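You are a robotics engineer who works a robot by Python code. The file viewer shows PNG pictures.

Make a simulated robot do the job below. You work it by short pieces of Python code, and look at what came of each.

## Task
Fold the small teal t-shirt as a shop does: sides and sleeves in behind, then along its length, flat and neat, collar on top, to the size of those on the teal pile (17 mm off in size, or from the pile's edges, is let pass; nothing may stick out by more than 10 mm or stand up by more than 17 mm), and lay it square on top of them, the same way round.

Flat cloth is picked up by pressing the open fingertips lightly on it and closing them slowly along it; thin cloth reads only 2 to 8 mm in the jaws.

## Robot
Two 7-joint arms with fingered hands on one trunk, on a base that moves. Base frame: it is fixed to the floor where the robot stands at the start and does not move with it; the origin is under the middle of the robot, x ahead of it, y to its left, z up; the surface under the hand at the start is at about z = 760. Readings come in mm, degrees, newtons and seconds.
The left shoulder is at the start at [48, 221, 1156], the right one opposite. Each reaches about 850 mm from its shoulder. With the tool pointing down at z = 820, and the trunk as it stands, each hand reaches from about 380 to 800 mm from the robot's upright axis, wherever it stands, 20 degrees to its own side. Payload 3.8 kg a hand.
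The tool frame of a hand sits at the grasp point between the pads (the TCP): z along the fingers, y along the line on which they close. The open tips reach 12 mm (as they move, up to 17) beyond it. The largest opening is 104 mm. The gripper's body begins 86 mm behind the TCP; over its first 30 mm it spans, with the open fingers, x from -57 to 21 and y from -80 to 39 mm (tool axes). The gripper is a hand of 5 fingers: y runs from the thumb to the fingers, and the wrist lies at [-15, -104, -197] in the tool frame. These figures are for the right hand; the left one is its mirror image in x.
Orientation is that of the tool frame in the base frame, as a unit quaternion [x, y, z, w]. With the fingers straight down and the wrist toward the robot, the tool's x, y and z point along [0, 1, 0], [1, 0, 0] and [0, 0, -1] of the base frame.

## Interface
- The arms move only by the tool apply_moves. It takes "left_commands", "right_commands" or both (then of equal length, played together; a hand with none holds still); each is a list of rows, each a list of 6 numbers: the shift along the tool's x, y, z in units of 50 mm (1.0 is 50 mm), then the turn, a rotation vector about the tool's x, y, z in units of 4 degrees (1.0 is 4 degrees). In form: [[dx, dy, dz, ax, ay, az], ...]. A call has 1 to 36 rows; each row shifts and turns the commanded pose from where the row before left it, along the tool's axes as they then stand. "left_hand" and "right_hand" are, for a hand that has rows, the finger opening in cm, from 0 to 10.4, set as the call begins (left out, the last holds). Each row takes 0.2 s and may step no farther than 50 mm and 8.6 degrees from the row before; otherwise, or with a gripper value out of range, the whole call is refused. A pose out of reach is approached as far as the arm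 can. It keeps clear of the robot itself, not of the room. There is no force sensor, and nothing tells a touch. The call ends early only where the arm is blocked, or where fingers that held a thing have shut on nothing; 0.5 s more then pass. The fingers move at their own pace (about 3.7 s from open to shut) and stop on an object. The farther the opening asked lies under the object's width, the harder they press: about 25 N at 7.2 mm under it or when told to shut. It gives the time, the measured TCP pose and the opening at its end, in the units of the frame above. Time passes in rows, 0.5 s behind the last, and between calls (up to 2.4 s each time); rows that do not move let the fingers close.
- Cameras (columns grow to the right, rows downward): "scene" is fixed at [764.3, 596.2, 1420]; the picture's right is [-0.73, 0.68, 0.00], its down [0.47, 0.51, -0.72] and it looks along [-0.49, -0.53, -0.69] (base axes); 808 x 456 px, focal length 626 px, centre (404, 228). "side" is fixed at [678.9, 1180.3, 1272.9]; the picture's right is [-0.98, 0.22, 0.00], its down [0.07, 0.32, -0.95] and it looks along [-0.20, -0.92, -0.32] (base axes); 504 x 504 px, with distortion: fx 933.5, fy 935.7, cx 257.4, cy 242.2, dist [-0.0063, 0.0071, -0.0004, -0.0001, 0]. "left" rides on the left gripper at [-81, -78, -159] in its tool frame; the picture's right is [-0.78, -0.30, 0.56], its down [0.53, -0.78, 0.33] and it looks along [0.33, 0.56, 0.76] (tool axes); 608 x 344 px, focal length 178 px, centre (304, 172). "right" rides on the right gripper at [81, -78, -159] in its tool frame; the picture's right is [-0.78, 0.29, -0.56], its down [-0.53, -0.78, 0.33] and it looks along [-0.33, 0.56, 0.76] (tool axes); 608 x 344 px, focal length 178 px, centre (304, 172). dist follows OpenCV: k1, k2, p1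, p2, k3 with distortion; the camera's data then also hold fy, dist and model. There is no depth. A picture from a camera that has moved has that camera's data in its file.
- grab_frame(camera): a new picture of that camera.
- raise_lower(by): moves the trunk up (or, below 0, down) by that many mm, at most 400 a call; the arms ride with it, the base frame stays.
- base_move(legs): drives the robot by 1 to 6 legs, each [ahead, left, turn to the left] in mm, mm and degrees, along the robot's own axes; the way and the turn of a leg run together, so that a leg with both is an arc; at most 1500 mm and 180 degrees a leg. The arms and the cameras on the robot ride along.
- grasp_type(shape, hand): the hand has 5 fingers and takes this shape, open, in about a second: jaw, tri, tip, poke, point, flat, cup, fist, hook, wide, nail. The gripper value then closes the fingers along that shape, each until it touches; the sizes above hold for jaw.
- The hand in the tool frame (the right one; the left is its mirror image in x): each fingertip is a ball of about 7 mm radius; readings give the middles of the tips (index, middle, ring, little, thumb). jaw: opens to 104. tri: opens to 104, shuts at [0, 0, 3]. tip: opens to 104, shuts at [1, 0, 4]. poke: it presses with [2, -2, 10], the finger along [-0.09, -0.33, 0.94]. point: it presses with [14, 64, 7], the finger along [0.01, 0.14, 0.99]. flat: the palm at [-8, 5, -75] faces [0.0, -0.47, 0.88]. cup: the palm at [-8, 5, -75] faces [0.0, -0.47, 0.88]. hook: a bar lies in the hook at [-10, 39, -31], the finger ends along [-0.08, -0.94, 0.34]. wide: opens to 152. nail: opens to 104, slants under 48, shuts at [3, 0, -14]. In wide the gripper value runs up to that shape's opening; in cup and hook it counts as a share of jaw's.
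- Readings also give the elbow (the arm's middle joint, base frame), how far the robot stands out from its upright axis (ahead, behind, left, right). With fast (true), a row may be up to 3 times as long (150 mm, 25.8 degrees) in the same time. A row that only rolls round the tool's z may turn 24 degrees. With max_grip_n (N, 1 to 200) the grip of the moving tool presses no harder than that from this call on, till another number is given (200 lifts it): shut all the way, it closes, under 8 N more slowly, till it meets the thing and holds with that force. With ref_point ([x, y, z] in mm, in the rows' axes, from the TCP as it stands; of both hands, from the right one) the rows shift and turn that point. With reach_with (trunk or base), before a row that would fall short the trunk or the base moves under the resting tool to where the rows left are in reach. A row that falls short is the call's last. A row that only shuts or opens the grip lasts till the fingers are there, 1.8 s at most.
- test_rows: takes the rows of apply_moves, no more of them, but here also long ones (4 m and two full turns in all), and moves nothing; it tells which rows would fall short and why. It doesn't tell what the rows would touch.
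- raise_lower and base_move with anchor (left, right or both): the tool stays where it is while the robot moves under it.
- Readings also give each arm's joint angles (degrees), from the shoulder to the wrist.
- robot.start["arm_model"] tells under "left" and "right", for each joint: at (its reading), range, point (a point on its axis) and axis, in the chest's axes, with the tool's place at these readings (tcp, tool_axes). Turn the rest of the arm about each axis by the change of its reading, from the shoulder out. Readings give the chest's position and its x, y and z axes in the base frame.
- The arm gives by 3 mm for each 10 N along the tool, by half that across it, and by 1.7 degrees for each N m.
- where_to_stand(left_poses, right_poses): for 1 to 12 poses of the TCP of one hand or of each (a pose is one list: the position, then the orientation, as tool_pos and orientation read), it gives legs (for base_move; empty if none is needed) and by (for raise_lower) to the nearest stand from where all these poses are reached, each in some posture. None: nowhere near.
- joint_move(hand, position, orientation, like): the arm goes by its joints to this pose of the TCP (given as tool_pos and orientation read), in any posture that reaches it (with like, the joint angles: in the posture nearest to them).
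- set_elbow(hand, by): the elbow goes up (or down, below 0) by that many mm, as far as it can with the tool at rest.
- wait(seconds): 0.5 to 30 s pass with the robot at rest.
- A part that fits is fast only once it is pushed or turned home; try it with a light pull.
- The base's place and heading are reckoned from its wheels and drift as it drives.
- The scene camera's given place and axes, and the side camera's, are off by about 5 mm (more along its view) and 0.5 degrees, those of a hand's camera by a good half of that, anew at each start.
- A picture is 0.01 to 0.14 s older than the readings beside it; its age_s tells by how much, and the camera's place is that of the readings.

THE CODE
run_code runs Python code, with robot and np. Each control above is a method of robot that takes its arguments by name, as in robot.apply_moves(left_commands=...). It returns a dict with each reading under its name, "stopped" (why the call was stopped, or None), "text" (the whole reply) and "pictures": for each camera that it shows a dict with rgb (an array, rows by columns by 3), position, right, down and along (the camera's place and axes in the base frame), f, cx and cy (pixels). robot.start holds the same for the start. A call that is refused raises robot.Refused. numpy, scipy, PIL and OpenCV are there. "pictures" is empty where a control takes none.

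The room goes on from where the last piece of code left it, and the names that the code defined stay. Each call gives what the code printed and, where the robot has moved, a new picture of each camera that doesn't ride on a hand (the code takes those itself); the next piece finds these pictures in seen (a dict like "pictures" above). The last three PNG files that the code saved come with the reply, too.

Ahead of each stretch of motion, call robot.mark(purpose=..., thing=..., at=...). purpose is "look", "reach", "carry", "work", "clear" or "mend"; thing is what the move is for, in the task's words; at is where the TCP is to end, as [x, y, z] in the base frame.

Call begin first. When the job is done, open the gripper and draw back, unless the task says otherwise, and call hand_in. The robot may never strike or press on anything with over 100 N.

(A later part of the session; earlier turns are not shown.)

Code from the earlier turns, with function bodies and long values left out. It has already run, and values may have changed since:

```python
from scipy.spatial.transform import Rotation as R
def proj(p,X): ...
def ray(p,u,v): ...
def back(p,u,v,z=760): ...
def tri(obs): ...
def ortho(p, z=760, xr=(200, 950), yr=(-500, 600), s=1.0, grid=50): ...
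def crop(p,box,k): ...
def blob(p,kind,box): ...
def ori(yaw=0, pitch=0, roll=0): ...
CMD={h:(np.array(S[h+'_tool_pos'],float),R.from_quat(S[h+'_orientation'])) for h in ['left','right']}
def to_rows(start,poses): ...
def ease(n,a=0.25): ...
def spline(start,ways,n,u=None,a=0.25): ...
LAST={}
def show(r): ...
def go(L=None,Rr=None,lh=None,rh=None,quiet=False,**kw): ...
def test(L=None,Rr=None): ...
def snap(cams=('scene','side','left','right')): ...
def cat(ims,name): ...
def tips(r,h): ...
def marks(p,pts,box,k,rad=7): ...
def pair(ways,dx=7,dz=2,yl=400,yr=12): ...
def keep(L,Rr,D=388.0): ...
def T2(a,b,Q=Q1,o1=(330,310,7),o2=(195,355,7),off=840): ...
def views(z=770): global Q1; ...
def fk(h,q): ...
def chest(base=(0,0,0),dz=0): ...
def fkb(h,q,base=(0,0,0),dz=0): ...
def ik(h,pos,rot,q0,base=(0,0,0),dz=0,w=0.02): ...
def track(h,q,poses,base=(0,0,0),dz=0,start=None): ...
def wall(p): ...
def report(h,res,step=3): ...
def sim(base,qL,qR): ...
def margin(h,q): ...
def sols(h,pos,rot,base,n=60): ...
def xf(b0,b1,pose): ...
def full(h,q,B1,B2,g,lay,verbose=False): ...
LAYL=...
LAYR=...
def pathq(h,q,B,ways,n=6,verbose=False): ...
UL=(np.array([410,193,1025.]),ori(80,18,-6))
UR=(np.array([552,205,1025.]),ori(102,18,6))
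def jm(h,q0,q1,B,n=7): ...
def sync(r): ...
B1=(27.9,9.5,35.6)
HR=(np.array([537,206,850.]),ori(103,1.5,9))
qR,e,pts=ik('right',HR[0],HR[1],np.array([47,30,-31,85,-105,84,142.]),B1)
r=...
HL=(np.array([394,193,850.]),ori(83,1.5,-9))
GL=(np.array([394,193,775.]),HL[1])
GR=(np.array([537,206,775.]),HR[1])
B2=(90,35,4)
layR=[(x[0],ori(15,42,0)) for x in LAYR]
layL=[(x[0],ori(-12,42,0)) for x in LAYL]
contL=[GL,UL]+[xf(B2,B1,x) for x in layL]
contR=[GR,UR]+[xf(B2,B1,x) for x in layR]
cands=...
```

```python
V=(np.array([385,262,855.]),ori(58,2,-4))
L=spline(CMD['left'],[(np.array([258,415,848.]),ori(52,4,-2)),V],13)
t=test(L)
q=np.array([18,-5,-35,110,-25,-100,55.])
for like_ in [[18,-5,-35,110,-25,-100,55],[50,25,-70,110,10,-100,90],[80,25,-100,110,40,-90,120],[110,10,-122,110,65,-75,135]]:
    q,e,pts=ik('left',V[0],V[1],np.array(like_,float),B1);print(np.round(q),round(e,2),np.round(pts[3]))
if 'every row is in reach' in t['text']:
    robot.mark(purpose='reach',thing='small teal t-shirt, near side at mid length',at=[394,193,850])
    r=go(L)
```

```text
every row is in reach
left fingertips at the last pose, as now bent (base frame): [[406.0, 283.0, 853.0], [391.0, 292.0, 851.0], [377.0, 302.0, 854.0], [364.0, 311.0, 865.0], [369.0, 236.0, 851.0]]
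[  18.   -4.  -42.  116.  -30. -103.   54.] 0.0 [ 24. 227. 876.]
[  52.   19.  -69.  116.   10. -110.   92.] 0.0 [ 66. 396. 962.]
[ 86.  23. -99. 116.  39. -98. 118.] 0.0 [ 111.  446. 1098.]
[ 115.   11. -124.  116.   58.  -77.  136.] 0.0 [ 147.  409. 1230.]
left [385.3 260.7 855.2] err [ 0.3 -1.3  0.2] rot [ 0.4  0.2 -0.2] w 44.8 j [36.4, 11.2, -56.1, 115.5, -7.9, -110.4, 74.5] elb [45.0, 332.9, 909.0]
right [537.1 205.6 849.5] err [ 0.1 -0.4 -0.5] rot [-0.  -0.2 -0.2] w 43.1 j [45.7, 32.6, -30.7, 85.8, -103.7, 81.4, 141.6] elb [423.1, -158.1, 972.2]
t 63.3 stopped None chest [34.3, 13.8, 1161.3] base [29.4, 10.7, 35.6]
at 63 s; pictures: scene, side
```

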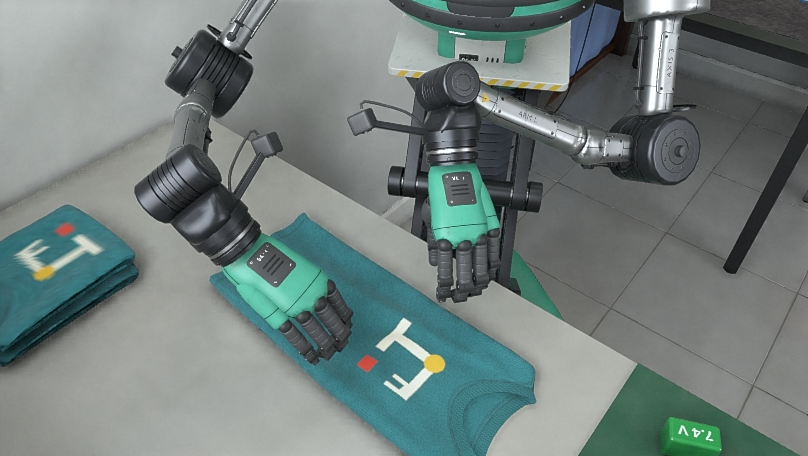

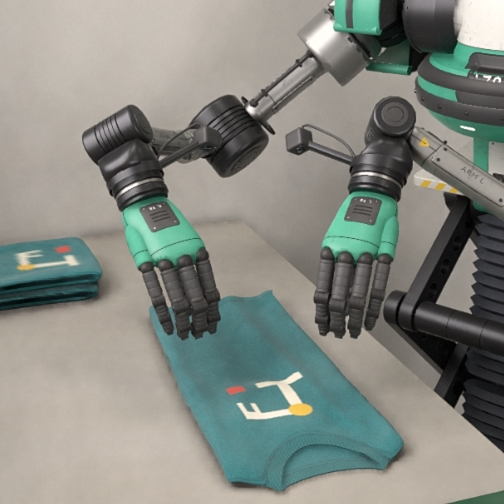

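```python
r=robot.set_elbow(hand='left',by=290);LAST.clear();LAST.update(r);show(r)
L=spline(CMD['left'],[HL],7)
t=robot.test_rows(left_commands=to_rows(CMD['left'],L+contL),right_commands=to_rows(CMD['right'],[HR]*7+contR)); print(t['text'])
```

```text
left [385.  261.  854.9] err [ 0.  -1.  -0.1] rot [ 0.1  0.1 -0. ] w 44.5 j [108.4, 15.4, -118.2, 115.4, 54.0, -83.4, 132.1] elb [140.0, 425.1, 1198.2]
right [537.  205.5 849.4] err [ 0.  -0.5 -0.6] rot [-0.  -0.2 -0.2] w 43.1 j [45.7, 32.5, -30.7, 85.7, -103.8, 81.3, 141.5] elb [423.1, -157.9, 973.1]
t 65.6 stopped None chest [34.0, 13.6, 1161.8] base [29.4, 10.7, 35.6]
every row is in reach
left fingertips at the last pose, as now bent (base frame): [[582.0, 178.0, 832.0], [576.0, 194.0, 832.0], [568.0, 210.0, 835.0], [556.0, 221.0, 845.0], [538.0, 169.0, 793.0]]
right fingertips at the last pose, as now bent (base frame): [[660.0, 89.0, 831.0], [672.0, 78.0, 832.0], [682.0, 65.0, 834.0], [689.0, 50.0, 845.0], [633.0, 53.0, 793.0]]
at 66 s; pictures: scene, side
```

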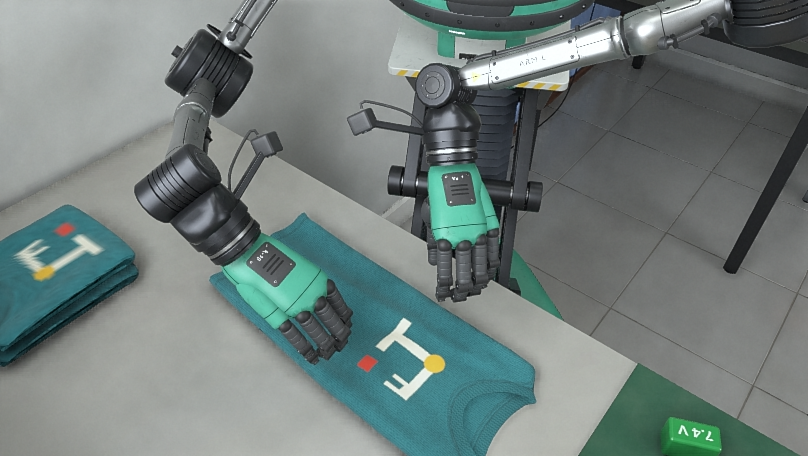

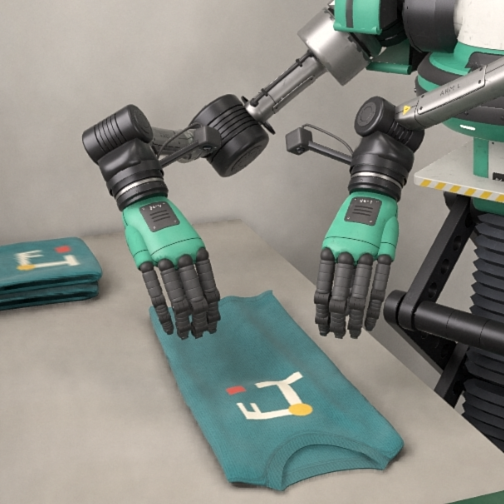

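```python
robot.mark(purpose='reach',thing='small teal t-shirt, both sides at mid length',at=[394,193,812])
L=spline(CMD['left'],[(np.array([392,200,832.]),ori(80,1.5,-9)),(np.array([392,195,812.]),HL[1])],8,a=0.35)
Rr=spline(CMD['right'],[(np.array([538,207,812.]),HR[1])],8,a=0.35)
t=test(L,Rr)
if 'every row is in reach' in t['text']:
    r=go(L,Rr)
    Q1=snap()
    cat([ortho(Q1['left'],z=767,s=2.5,xr=(340,600),yr=(80,400),grid=20),ortho(Q1['right'],z=767,s=2.5,xr=(340,600),yr=(80,400),grid=20)],'a.png')
    cat([crop(Q1['left'],(200,0,608,344),2),crop(Q1['right'],(0,0,408,344),2)],'b.png')
    cat([marks(Q1['side'],np.r_[tips(r,'left'),tips(r,'right')],(130,290,360,420),5)],'c.png')
```

```text
every row is in reach
left fingertips at the last pose, as now bent (base frame): [[402.0, 223.0, 810.0], [385.0, 225.0, 807.0], [368.0, 228.0, 809.0], [352.0, 231.0, 818.0], [389.0, 165.0, 808.0]]
right fingertips at the last pose, as now bent (base frame): [[525.0, 234.0, 810.0], [541.0, 239.0, 807.0], [558.0, 242.0, 808.0], [574.0, 248.0, 818.0], [544.0, 178.0, 808.0]]
left [392.  194.2 811.6] err [ 0.  -0.8 -0.4] rot [0.1 0.2 0.1] w 44.5 j [92.7, -0.3, -111.9, 100.3, 56.2, -100.6, 156.0] elb [191.1, 362.0, 1121.0]
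right [538.3 206.4 811.8] err [ 0.3 -0.6 -0.2] rot [ 0.1 -0.2 -0.1] w 43.1 j [43.7, 31.5, -31.8, 82.2, -104.6, 77.9, 137.6] elb [415.9, -157.0, 963.0]
t 67.5 stopped None chest [34.4, 13.8, 1161.2] base [29.4, 10.7, 35.6]
at 67 s; pictures: scene, side, a.png, b.png, c.png
```

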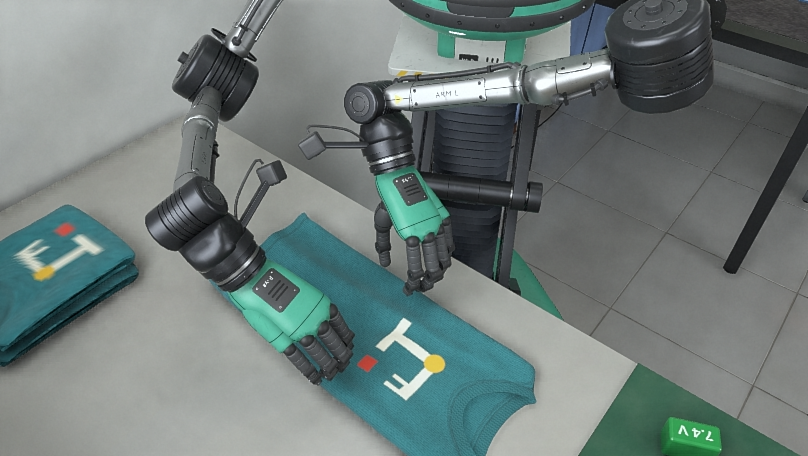

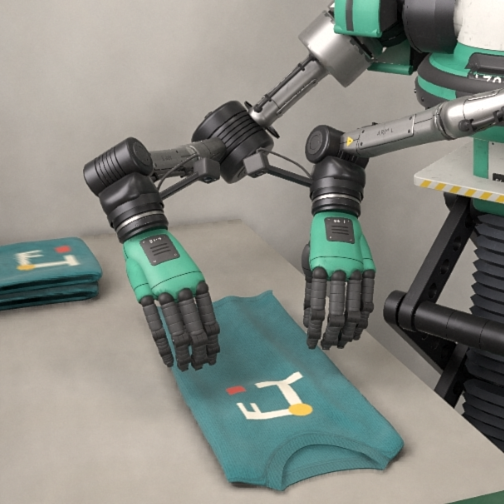

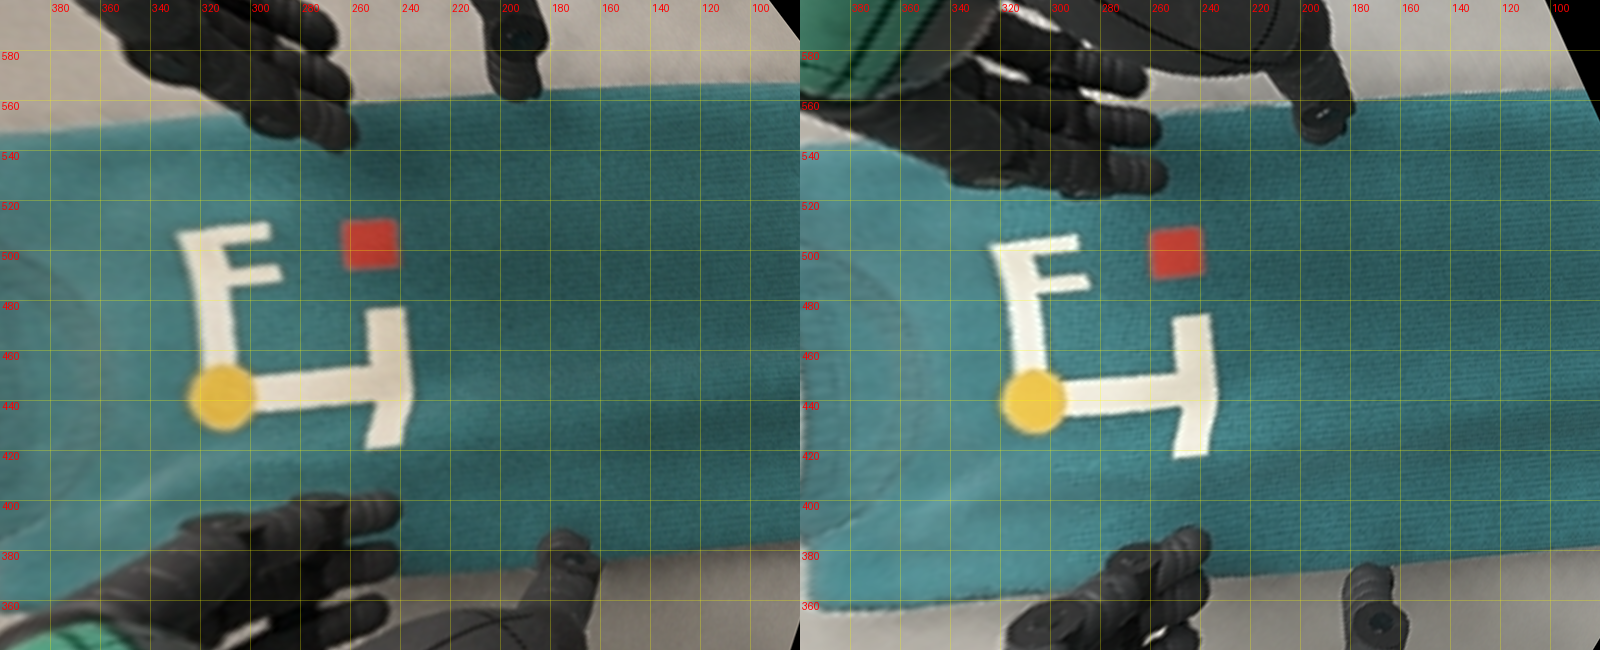

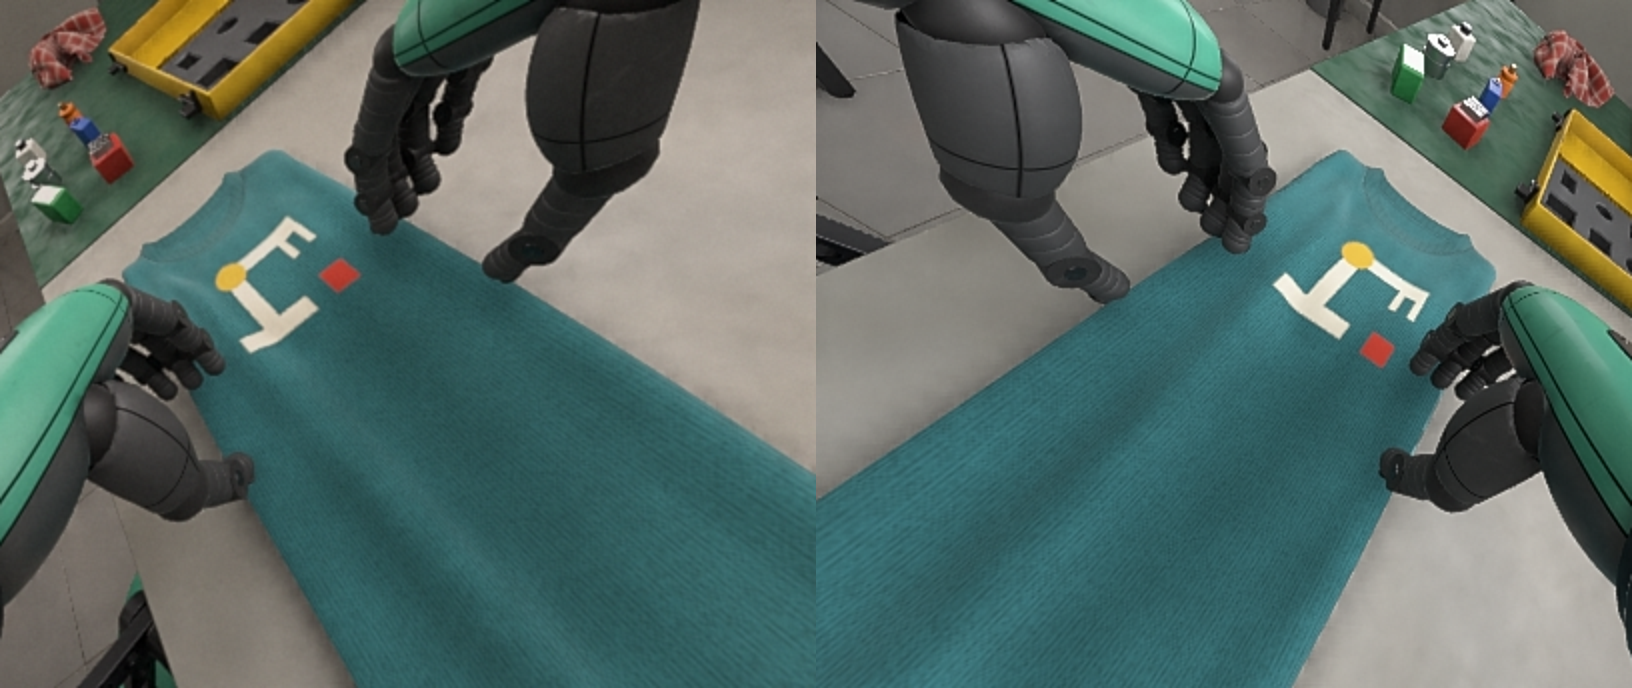

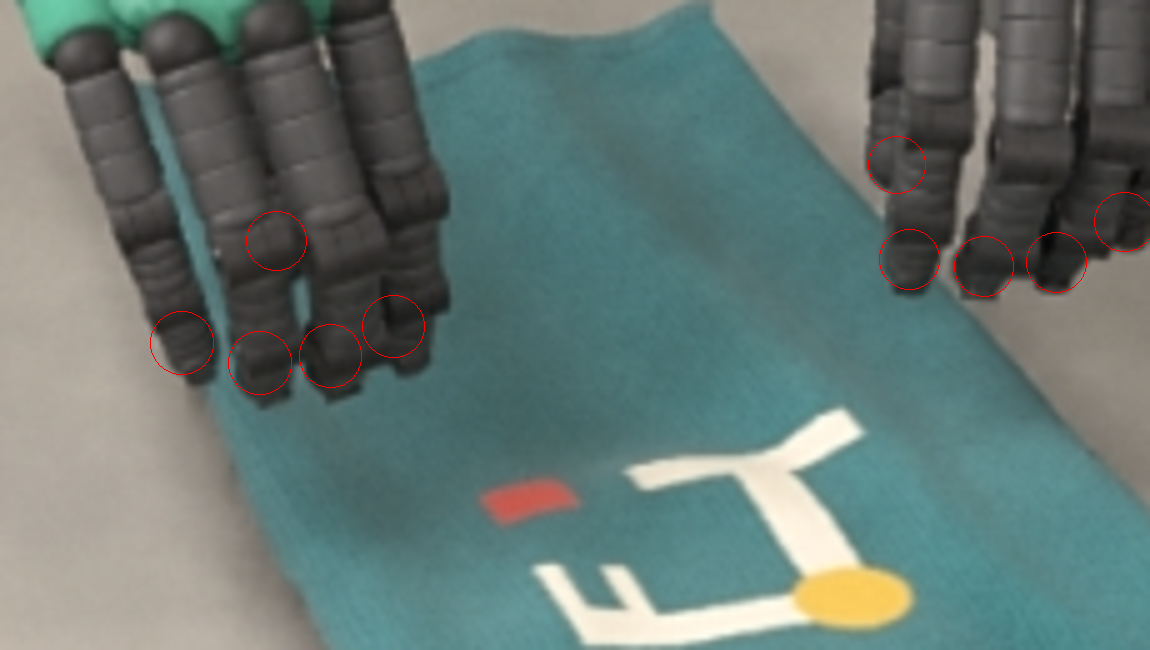

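```python
robot.mark(purpose='reach',thing='small teal t-shirt, both sides at mid length',at=[396,200,770])
L=spline(CMD['left'],[(np.array([396,200,770.]),HL[1])],6,a=0.45)
Rr=spline(CMD['right'],[(np.array([536.5,207,771.]),HR[1])],6,a=0.45)
r=go(L,Rr)
print(np.round(tips(r,'left')),np.round(tips(r,'right')))
Q1=snap()
cat([crop(Q1['left'],(240,60,500,280),3),crop(Q1['right'],(108,60,368,280),3)],'b.png')
crop(Q1['side'],(130,310,360,440),5).save('c.png')
```

```text
left [395.3 199.3 774.3] err [-0.7 -0.7  4.3] rot [ 0.2 -0.   0.1] w 45.1 j [88.9, -1.1, -114.9, 96.0, 52.4, -97.5, 155.8] elb [190.0, 357.0, 1099.0]
right [536.3 207.3 774.5] err [-0.2  0.3  3.5] rot [ 0.1 -0.3 -0.1] w 44.2 j [41.9, 30.1, -33.0, 78.4, -105.3, 74.4, 133.8] elb [408.9, -154.1, 954.1]
t 69.1 stopped None chest [33.3, 13.3, 1160.2] base [29.4, 10.7, 35.6]
[[405. 227. 772.]
 [388. 229. 771.]
 [371. 233. 770.]
 [355. 235. 780.]
 [393. 169. 770.]] [[524. 234. 773.]
 [540. 238. 770.]
 [556. 242. 771.]
 [574. 247. 780.]
 [543. 178. 771.]]
at 69 s; pictures: scene, side, b.png, c.png
```

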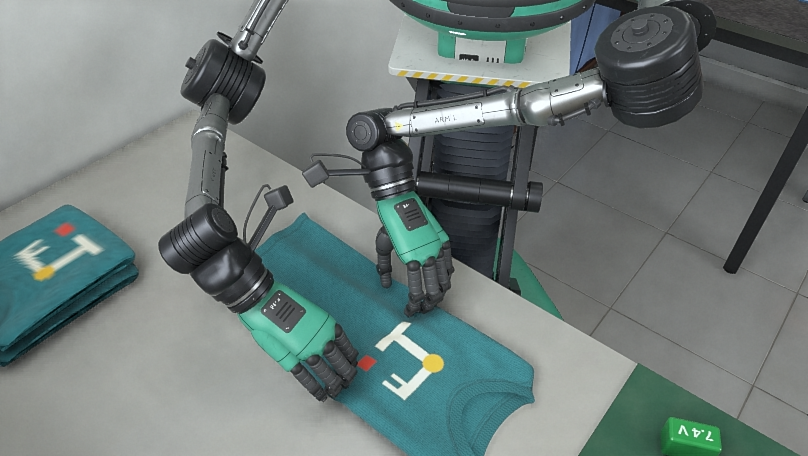

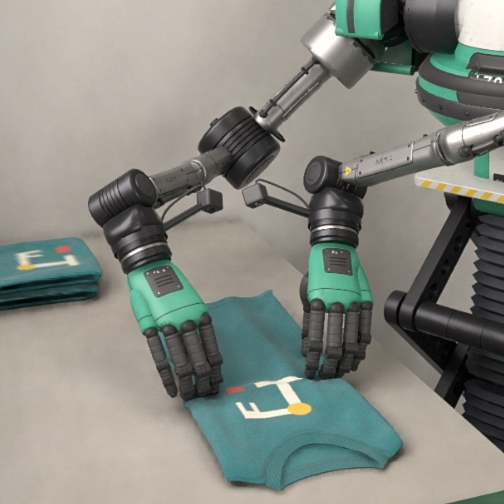

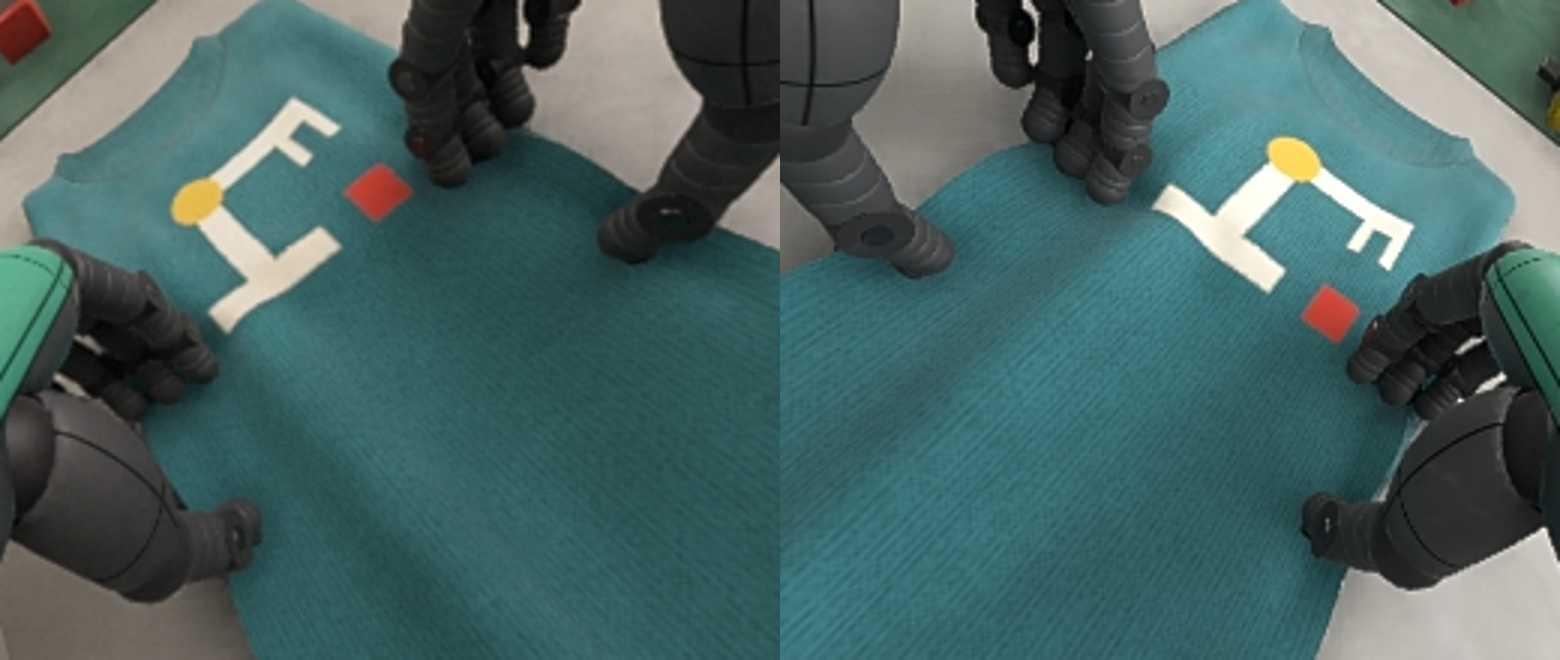

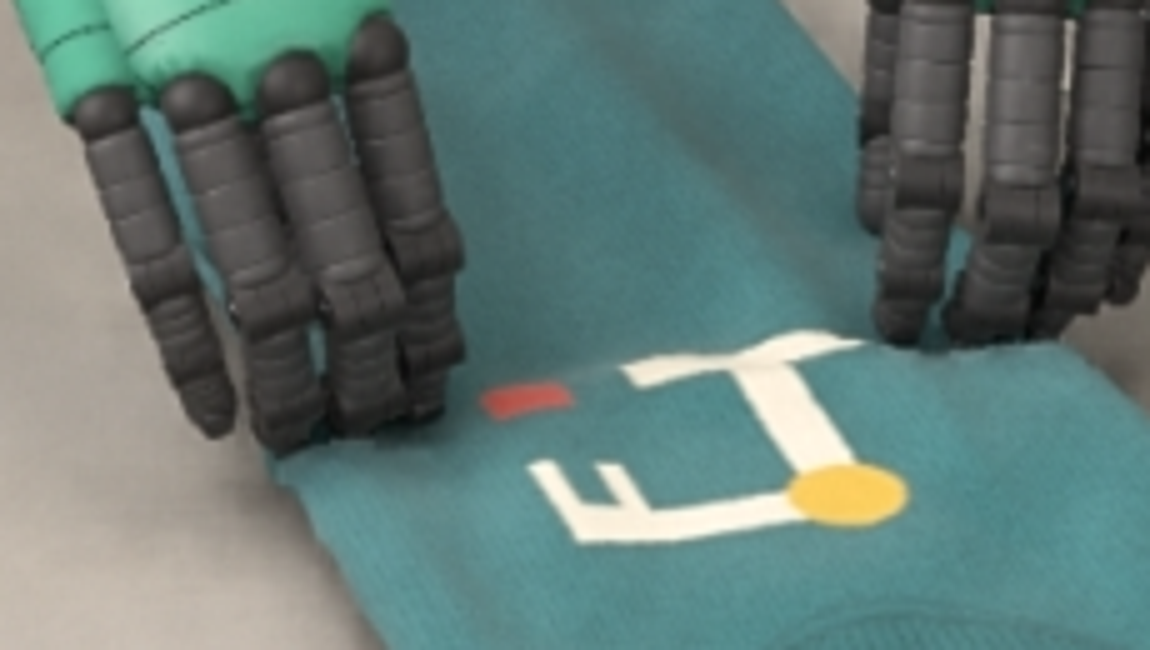

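```python
robot.mark(purpose='work',thing='small teal t-shirt, pinch the length fold',at=[396,200,772])
L=[(np.array([396,200,771.5]),HL[1])]*10
Rr=[(np.array([536.5,207,772.]),HR[1])]*10
r=go(L,Rr,0,0)
print(r['left_fingertips'],r['right_fingertips'])
Q1=snap()
cat([crop(Q1['left'],(240,60,500,280),3),crop(Q1['right'],(108,60,368,280),3)],'b.png')
crop(Q1['side'],(130,280,420,500),4).save('c.png')
ortho(Q1['scene'],z=768,s=2,xr=(320,620),yr=(-40,460)).save('a.png')
```

```text
left [396.4 198.9 775. ] err [ 0.4 -1.1  3.5] rot [ 0.2 -0.   0.1] w 0.0 j [89.0, -1.1, -114.8, 95.9, 52.5, -97.5, 155.8] elb [190.0, 357.0, 1099.0]
right [536.6 207.  775.2] err [0.1 0.  3.2] rot [ 0.2 -0.3 -0.1] w 0.0 j [41.8, 30.2, -32.9, 78.6, -105.2, 74.4, 133.8] elb [408.9, -154.1, 954.1]
t 71.6 stopped None chest [33.7, 13.0, 1160.1] base [29.4, 10.7, 35.6]
[[-11.2, 2.7, 4.0], [10.8, 4.3, 3.3], [27.4, -0.4, -0.7], [43.5, 1.0, -11.7], [-2.4, -13.5, 2.7]] [[4.7, 2.5, 4.2], [-10.6, 3.6, 3.4], [-27.4, 0.2, 0.5], [-42.0, 2.4, -12.0], [0.7, -12.9, 3.4]]
at 72 s; pictures: scene, side, b.png, c.png, a.png
```

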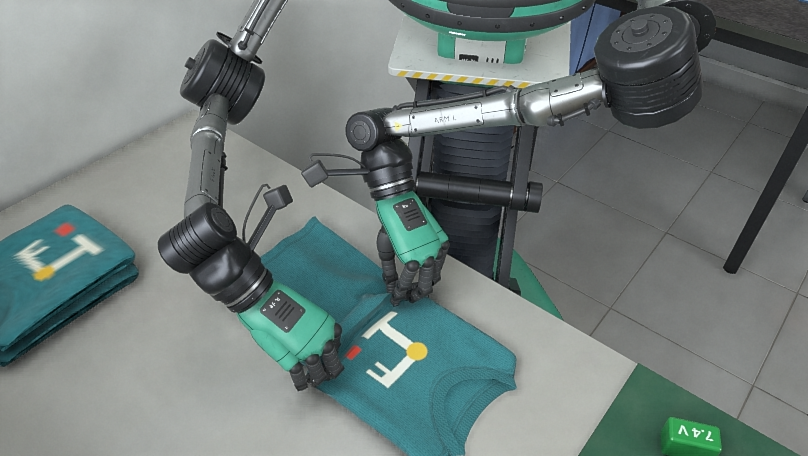

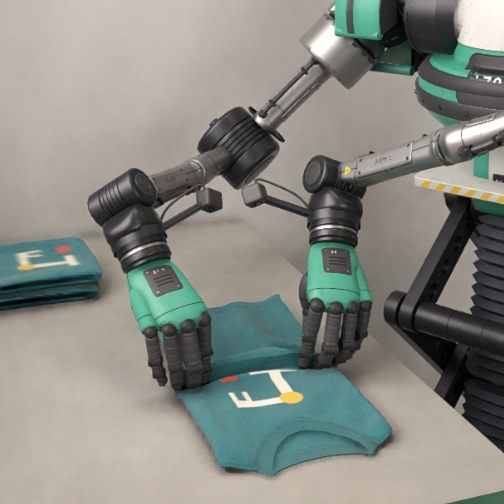

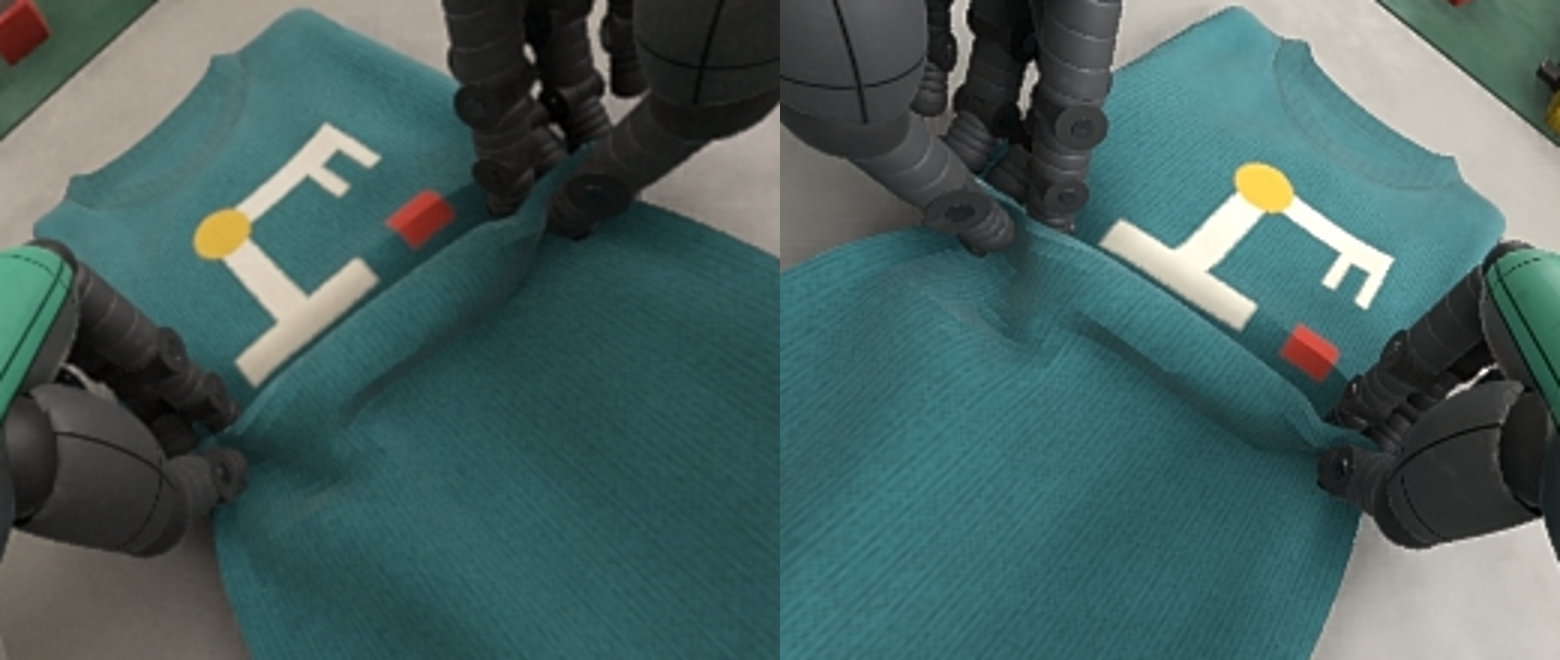

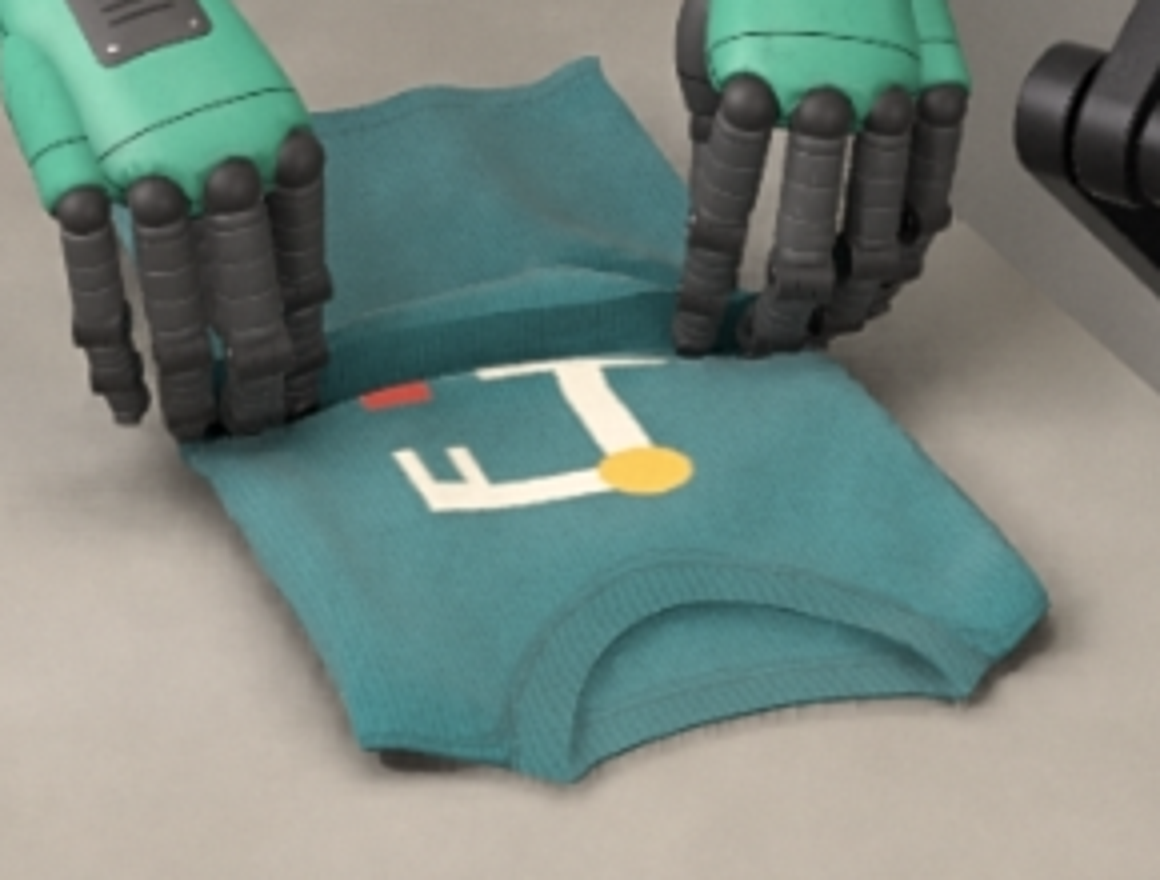

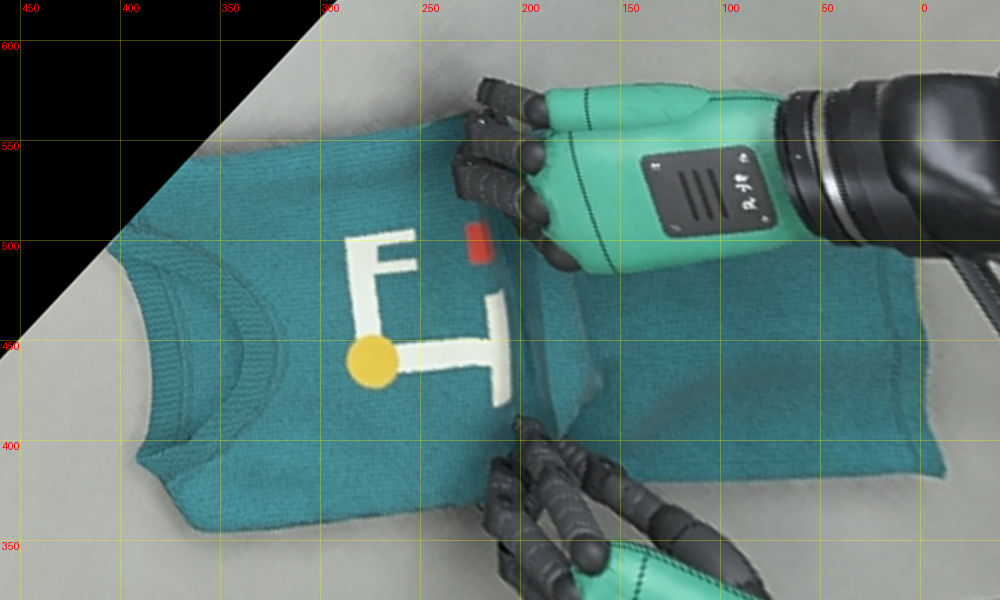

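```python
robot.mark(purpose='work',thing='small teal t-shirt, fold it along its length by lifting the middle',at=[400,255,1020])
ML=(np.array([395,228,880.]),ori(82,6,-8));MR=(np.array([536,235,880.]),ori(103,6,8))
UL=(np.array([410,250,1020.]),ori(80,16,-6));UR=(np.array([551,257,1020.]),ori(103,16,6))
t=test([ML,UL],[MR,UR])
L=spline(CMD['left'],[ML],8,a=0.4);Rr=spline(CMD['right'],[MR],8,a=0.4)
r=go(L,Rr)
Q1=snap()
cat([crop(Q1['left'],(200,0,608,344),2),crop(Q1['right'],(0,0,408,344),2)],'b.png')
cat([crop(Q1['side'],(150,250,420,490),3),crop(Q1['scene'],(250,190,550,456),3)],'c.png')
```

```text
every row is in reach
left fingertips at the last pose, as now bent (base frame): [[419.0, 253.0, 1018.0], [400.0, 255.0, 1017.0], [383.0, 255.0, 1017.0], [366.0, 255.0, 1028.0], [410.0, 239.0, 1014.0]]
right fingertips at the last pose, as now bent (base frame): [[545.0, 260.0, 1018.0], [561.0, 264.0, 1017.0], [577.0, 263.0, 1016.0], [594.0, 266.0, 1028.0], [552.0, 245.0, 1014.0]]
left [395.3 227.2 880.7] err [ 0.3 -0.8  0.7] rot [-0.1  0.1  0.1] w 0.0 j [99.0, 4.6, -106.5, 105.2, 58.9, -107.2, 150.3] elb [180.0, 382.9, 1155.9]
right [536.8 234.7 879.6] err [ 0.8 -0.3 -0.4] rot [-0.1 -0.   0.1] w 0.0 j [48.8, 30.5, -30.8, 85.2, -102.4, 79.7, 142.7] elb [428.0, -142.8, 977.9]
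t 73.8 stopped None chest [34.6, 13.7, 1161.0] base [29.4, 10.7, 35.6]
at 74 s; pictures: scene, side, b.png, c.png
```

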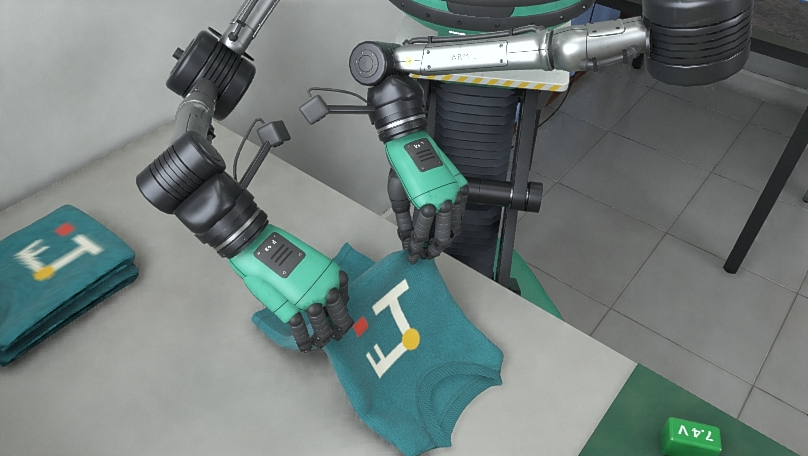

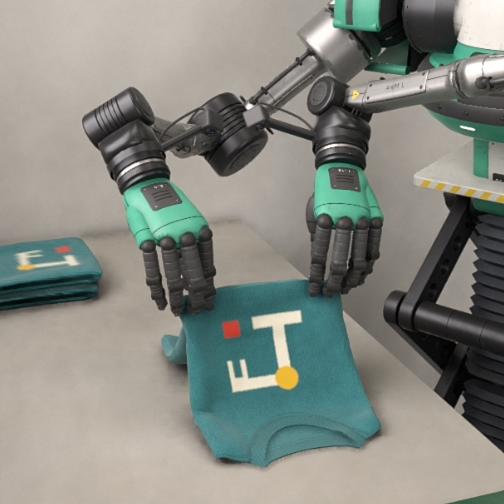

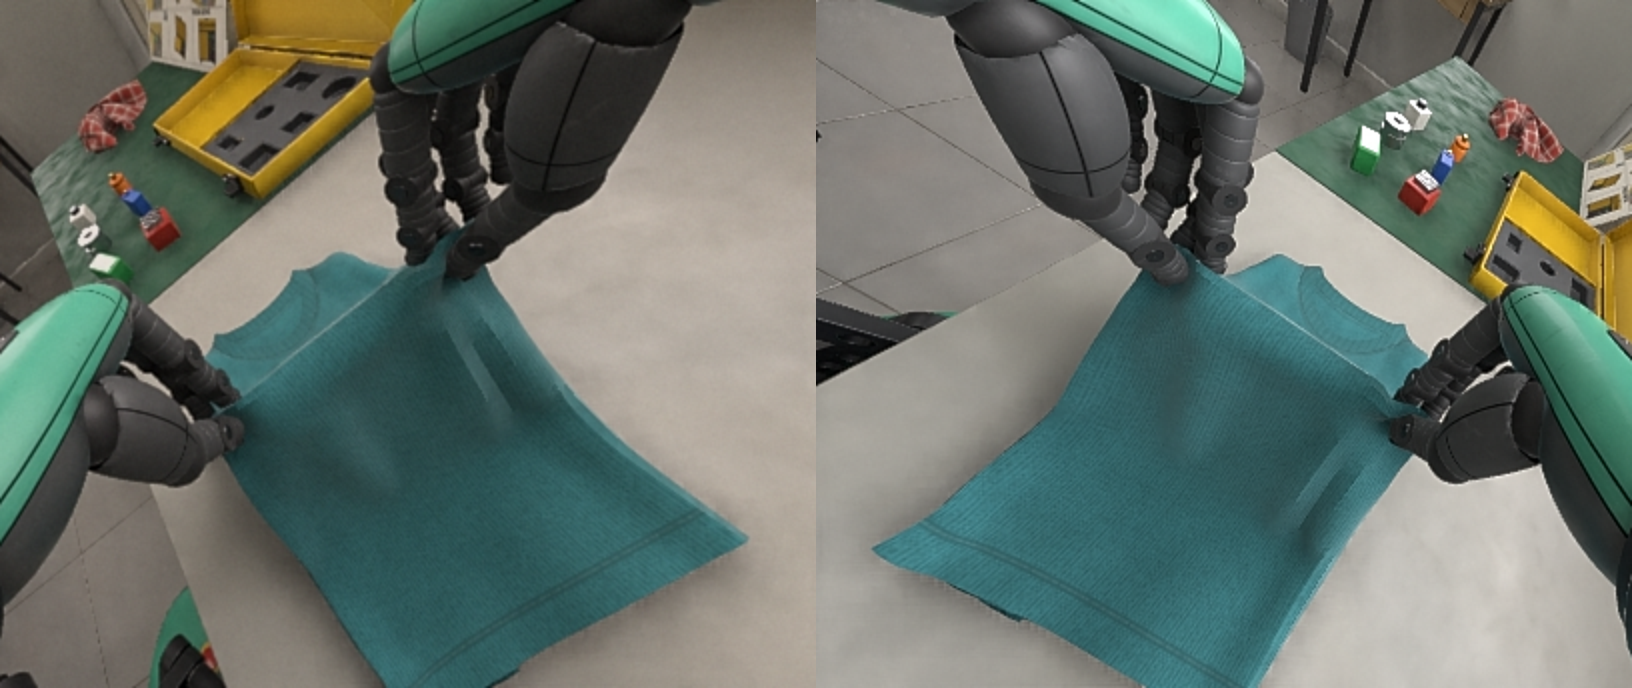

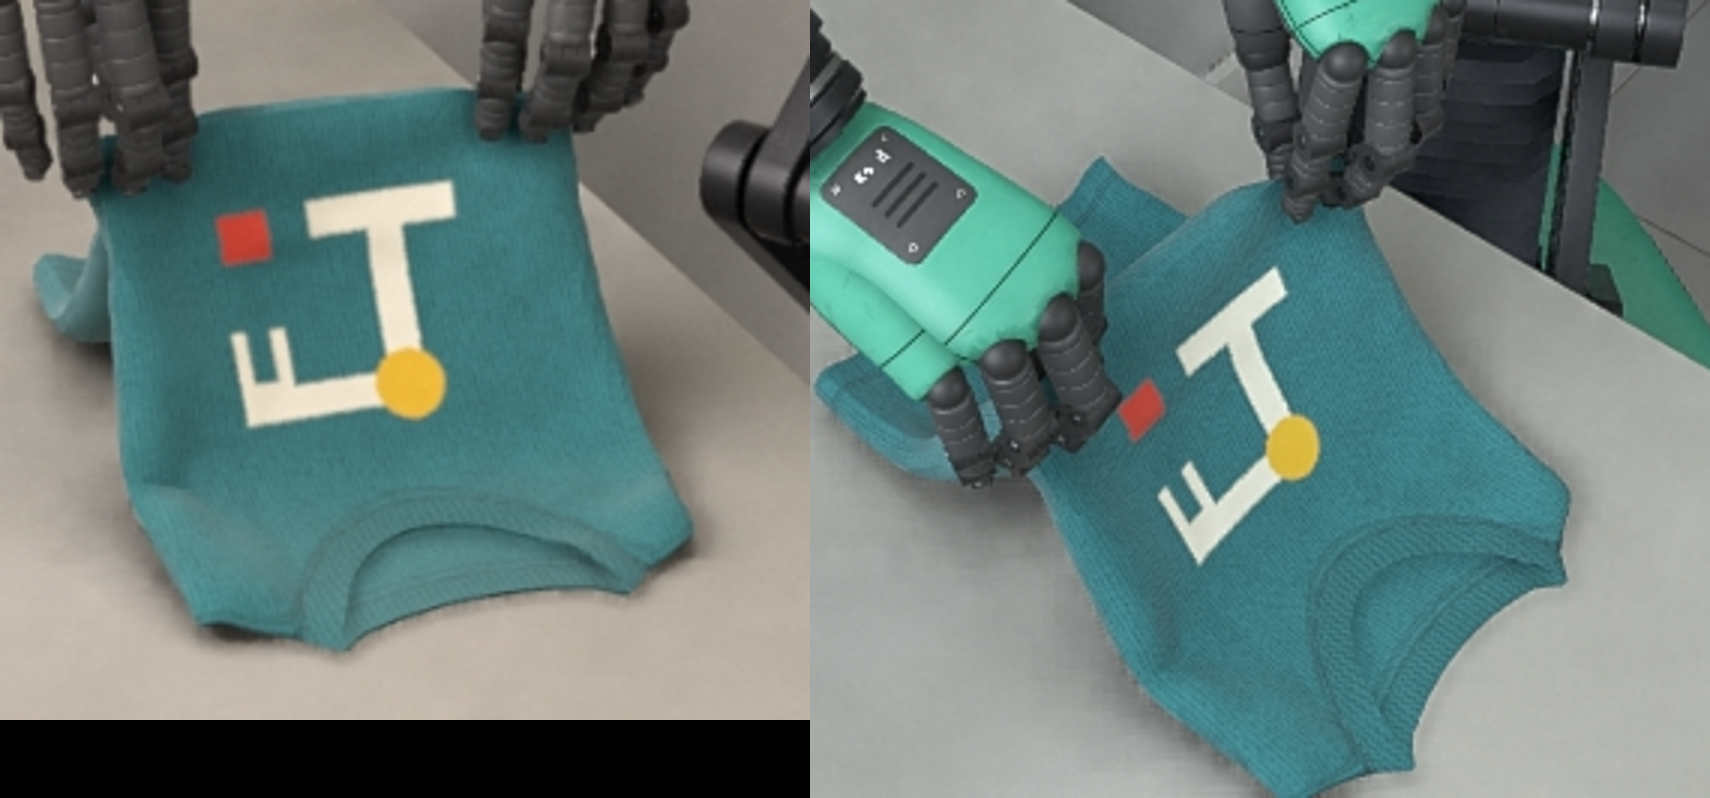

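```python
UL=(np.array([420,245,1040.]),ori(79,18,-6));UR=(np.array([561,250,1040.]),ori(102,18,6))
L=spline(CMD['left'],[(np.array([402,247,970.]),ori(81,12,-7)),UL],11,a=0.35);Rr=spline(CMD['right'],[(np.array([543,253,970.]),ori(103,12,7)),UR],11,a=0.35)
t=test(L,Rr)
if 'every row is in reach' in t['text']:
    r=go(L,Rr)
    Q1=snap()
    cat([crop(Q1['left'],(200,0,608,344),2),crop(Q1['right'],(0,0,408,344),2)],'b.png')
    cat([crop(Q1['side'],(140,130,400,420),3),crop(Q1['scene'],(250,130,520,400),3)],'c.png')
```

```text
every row is in reach
left fingertips at the last pose, as now bent (base frame): [[428.0, 249.0, 1037.0], [411.0, 252.0, 1036.0], [393.0, 250.0, 1037.0], [376.0, 250.0, 1047.0], [420.0, 235.0, 1033.0]]
right fingertips at the last pose, as now bent (base frame): [[552.0, 254.0, 1037.0], [569.0, 257.0, 1037.0], [587.0, 256.0, 1036.0], [604.0, 258.0, 1048.0], [560.0, 239.0, 1034.0]]
left [ 420.2  244.7 1040.1] err [ 0.2 -0.3  0.1] rot [-0.2  0.   0.2] w 0.0 j [130.8, -1.7, -109.2, 101.1, 80.9, -105.1, 140.3] elb [162.2, 331.0, 1307.1]
right [ 560.1  249.8 1040.4] err [-0.9 -0.2  0.4] rot [ 0.  -0.1 -0. ] w 0.0 j [59.8, 29.1, -22.0, 86.3, -96.3, 84.3, 149.0] elb [453.1, -122.0, 1018.1]
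t 77.4 stopped None chest [34.7, 13.7, 1160.6] base [29.4, 10.7, 35.6]
at 79 s; pictures: scene, side, b.png, c.png
```

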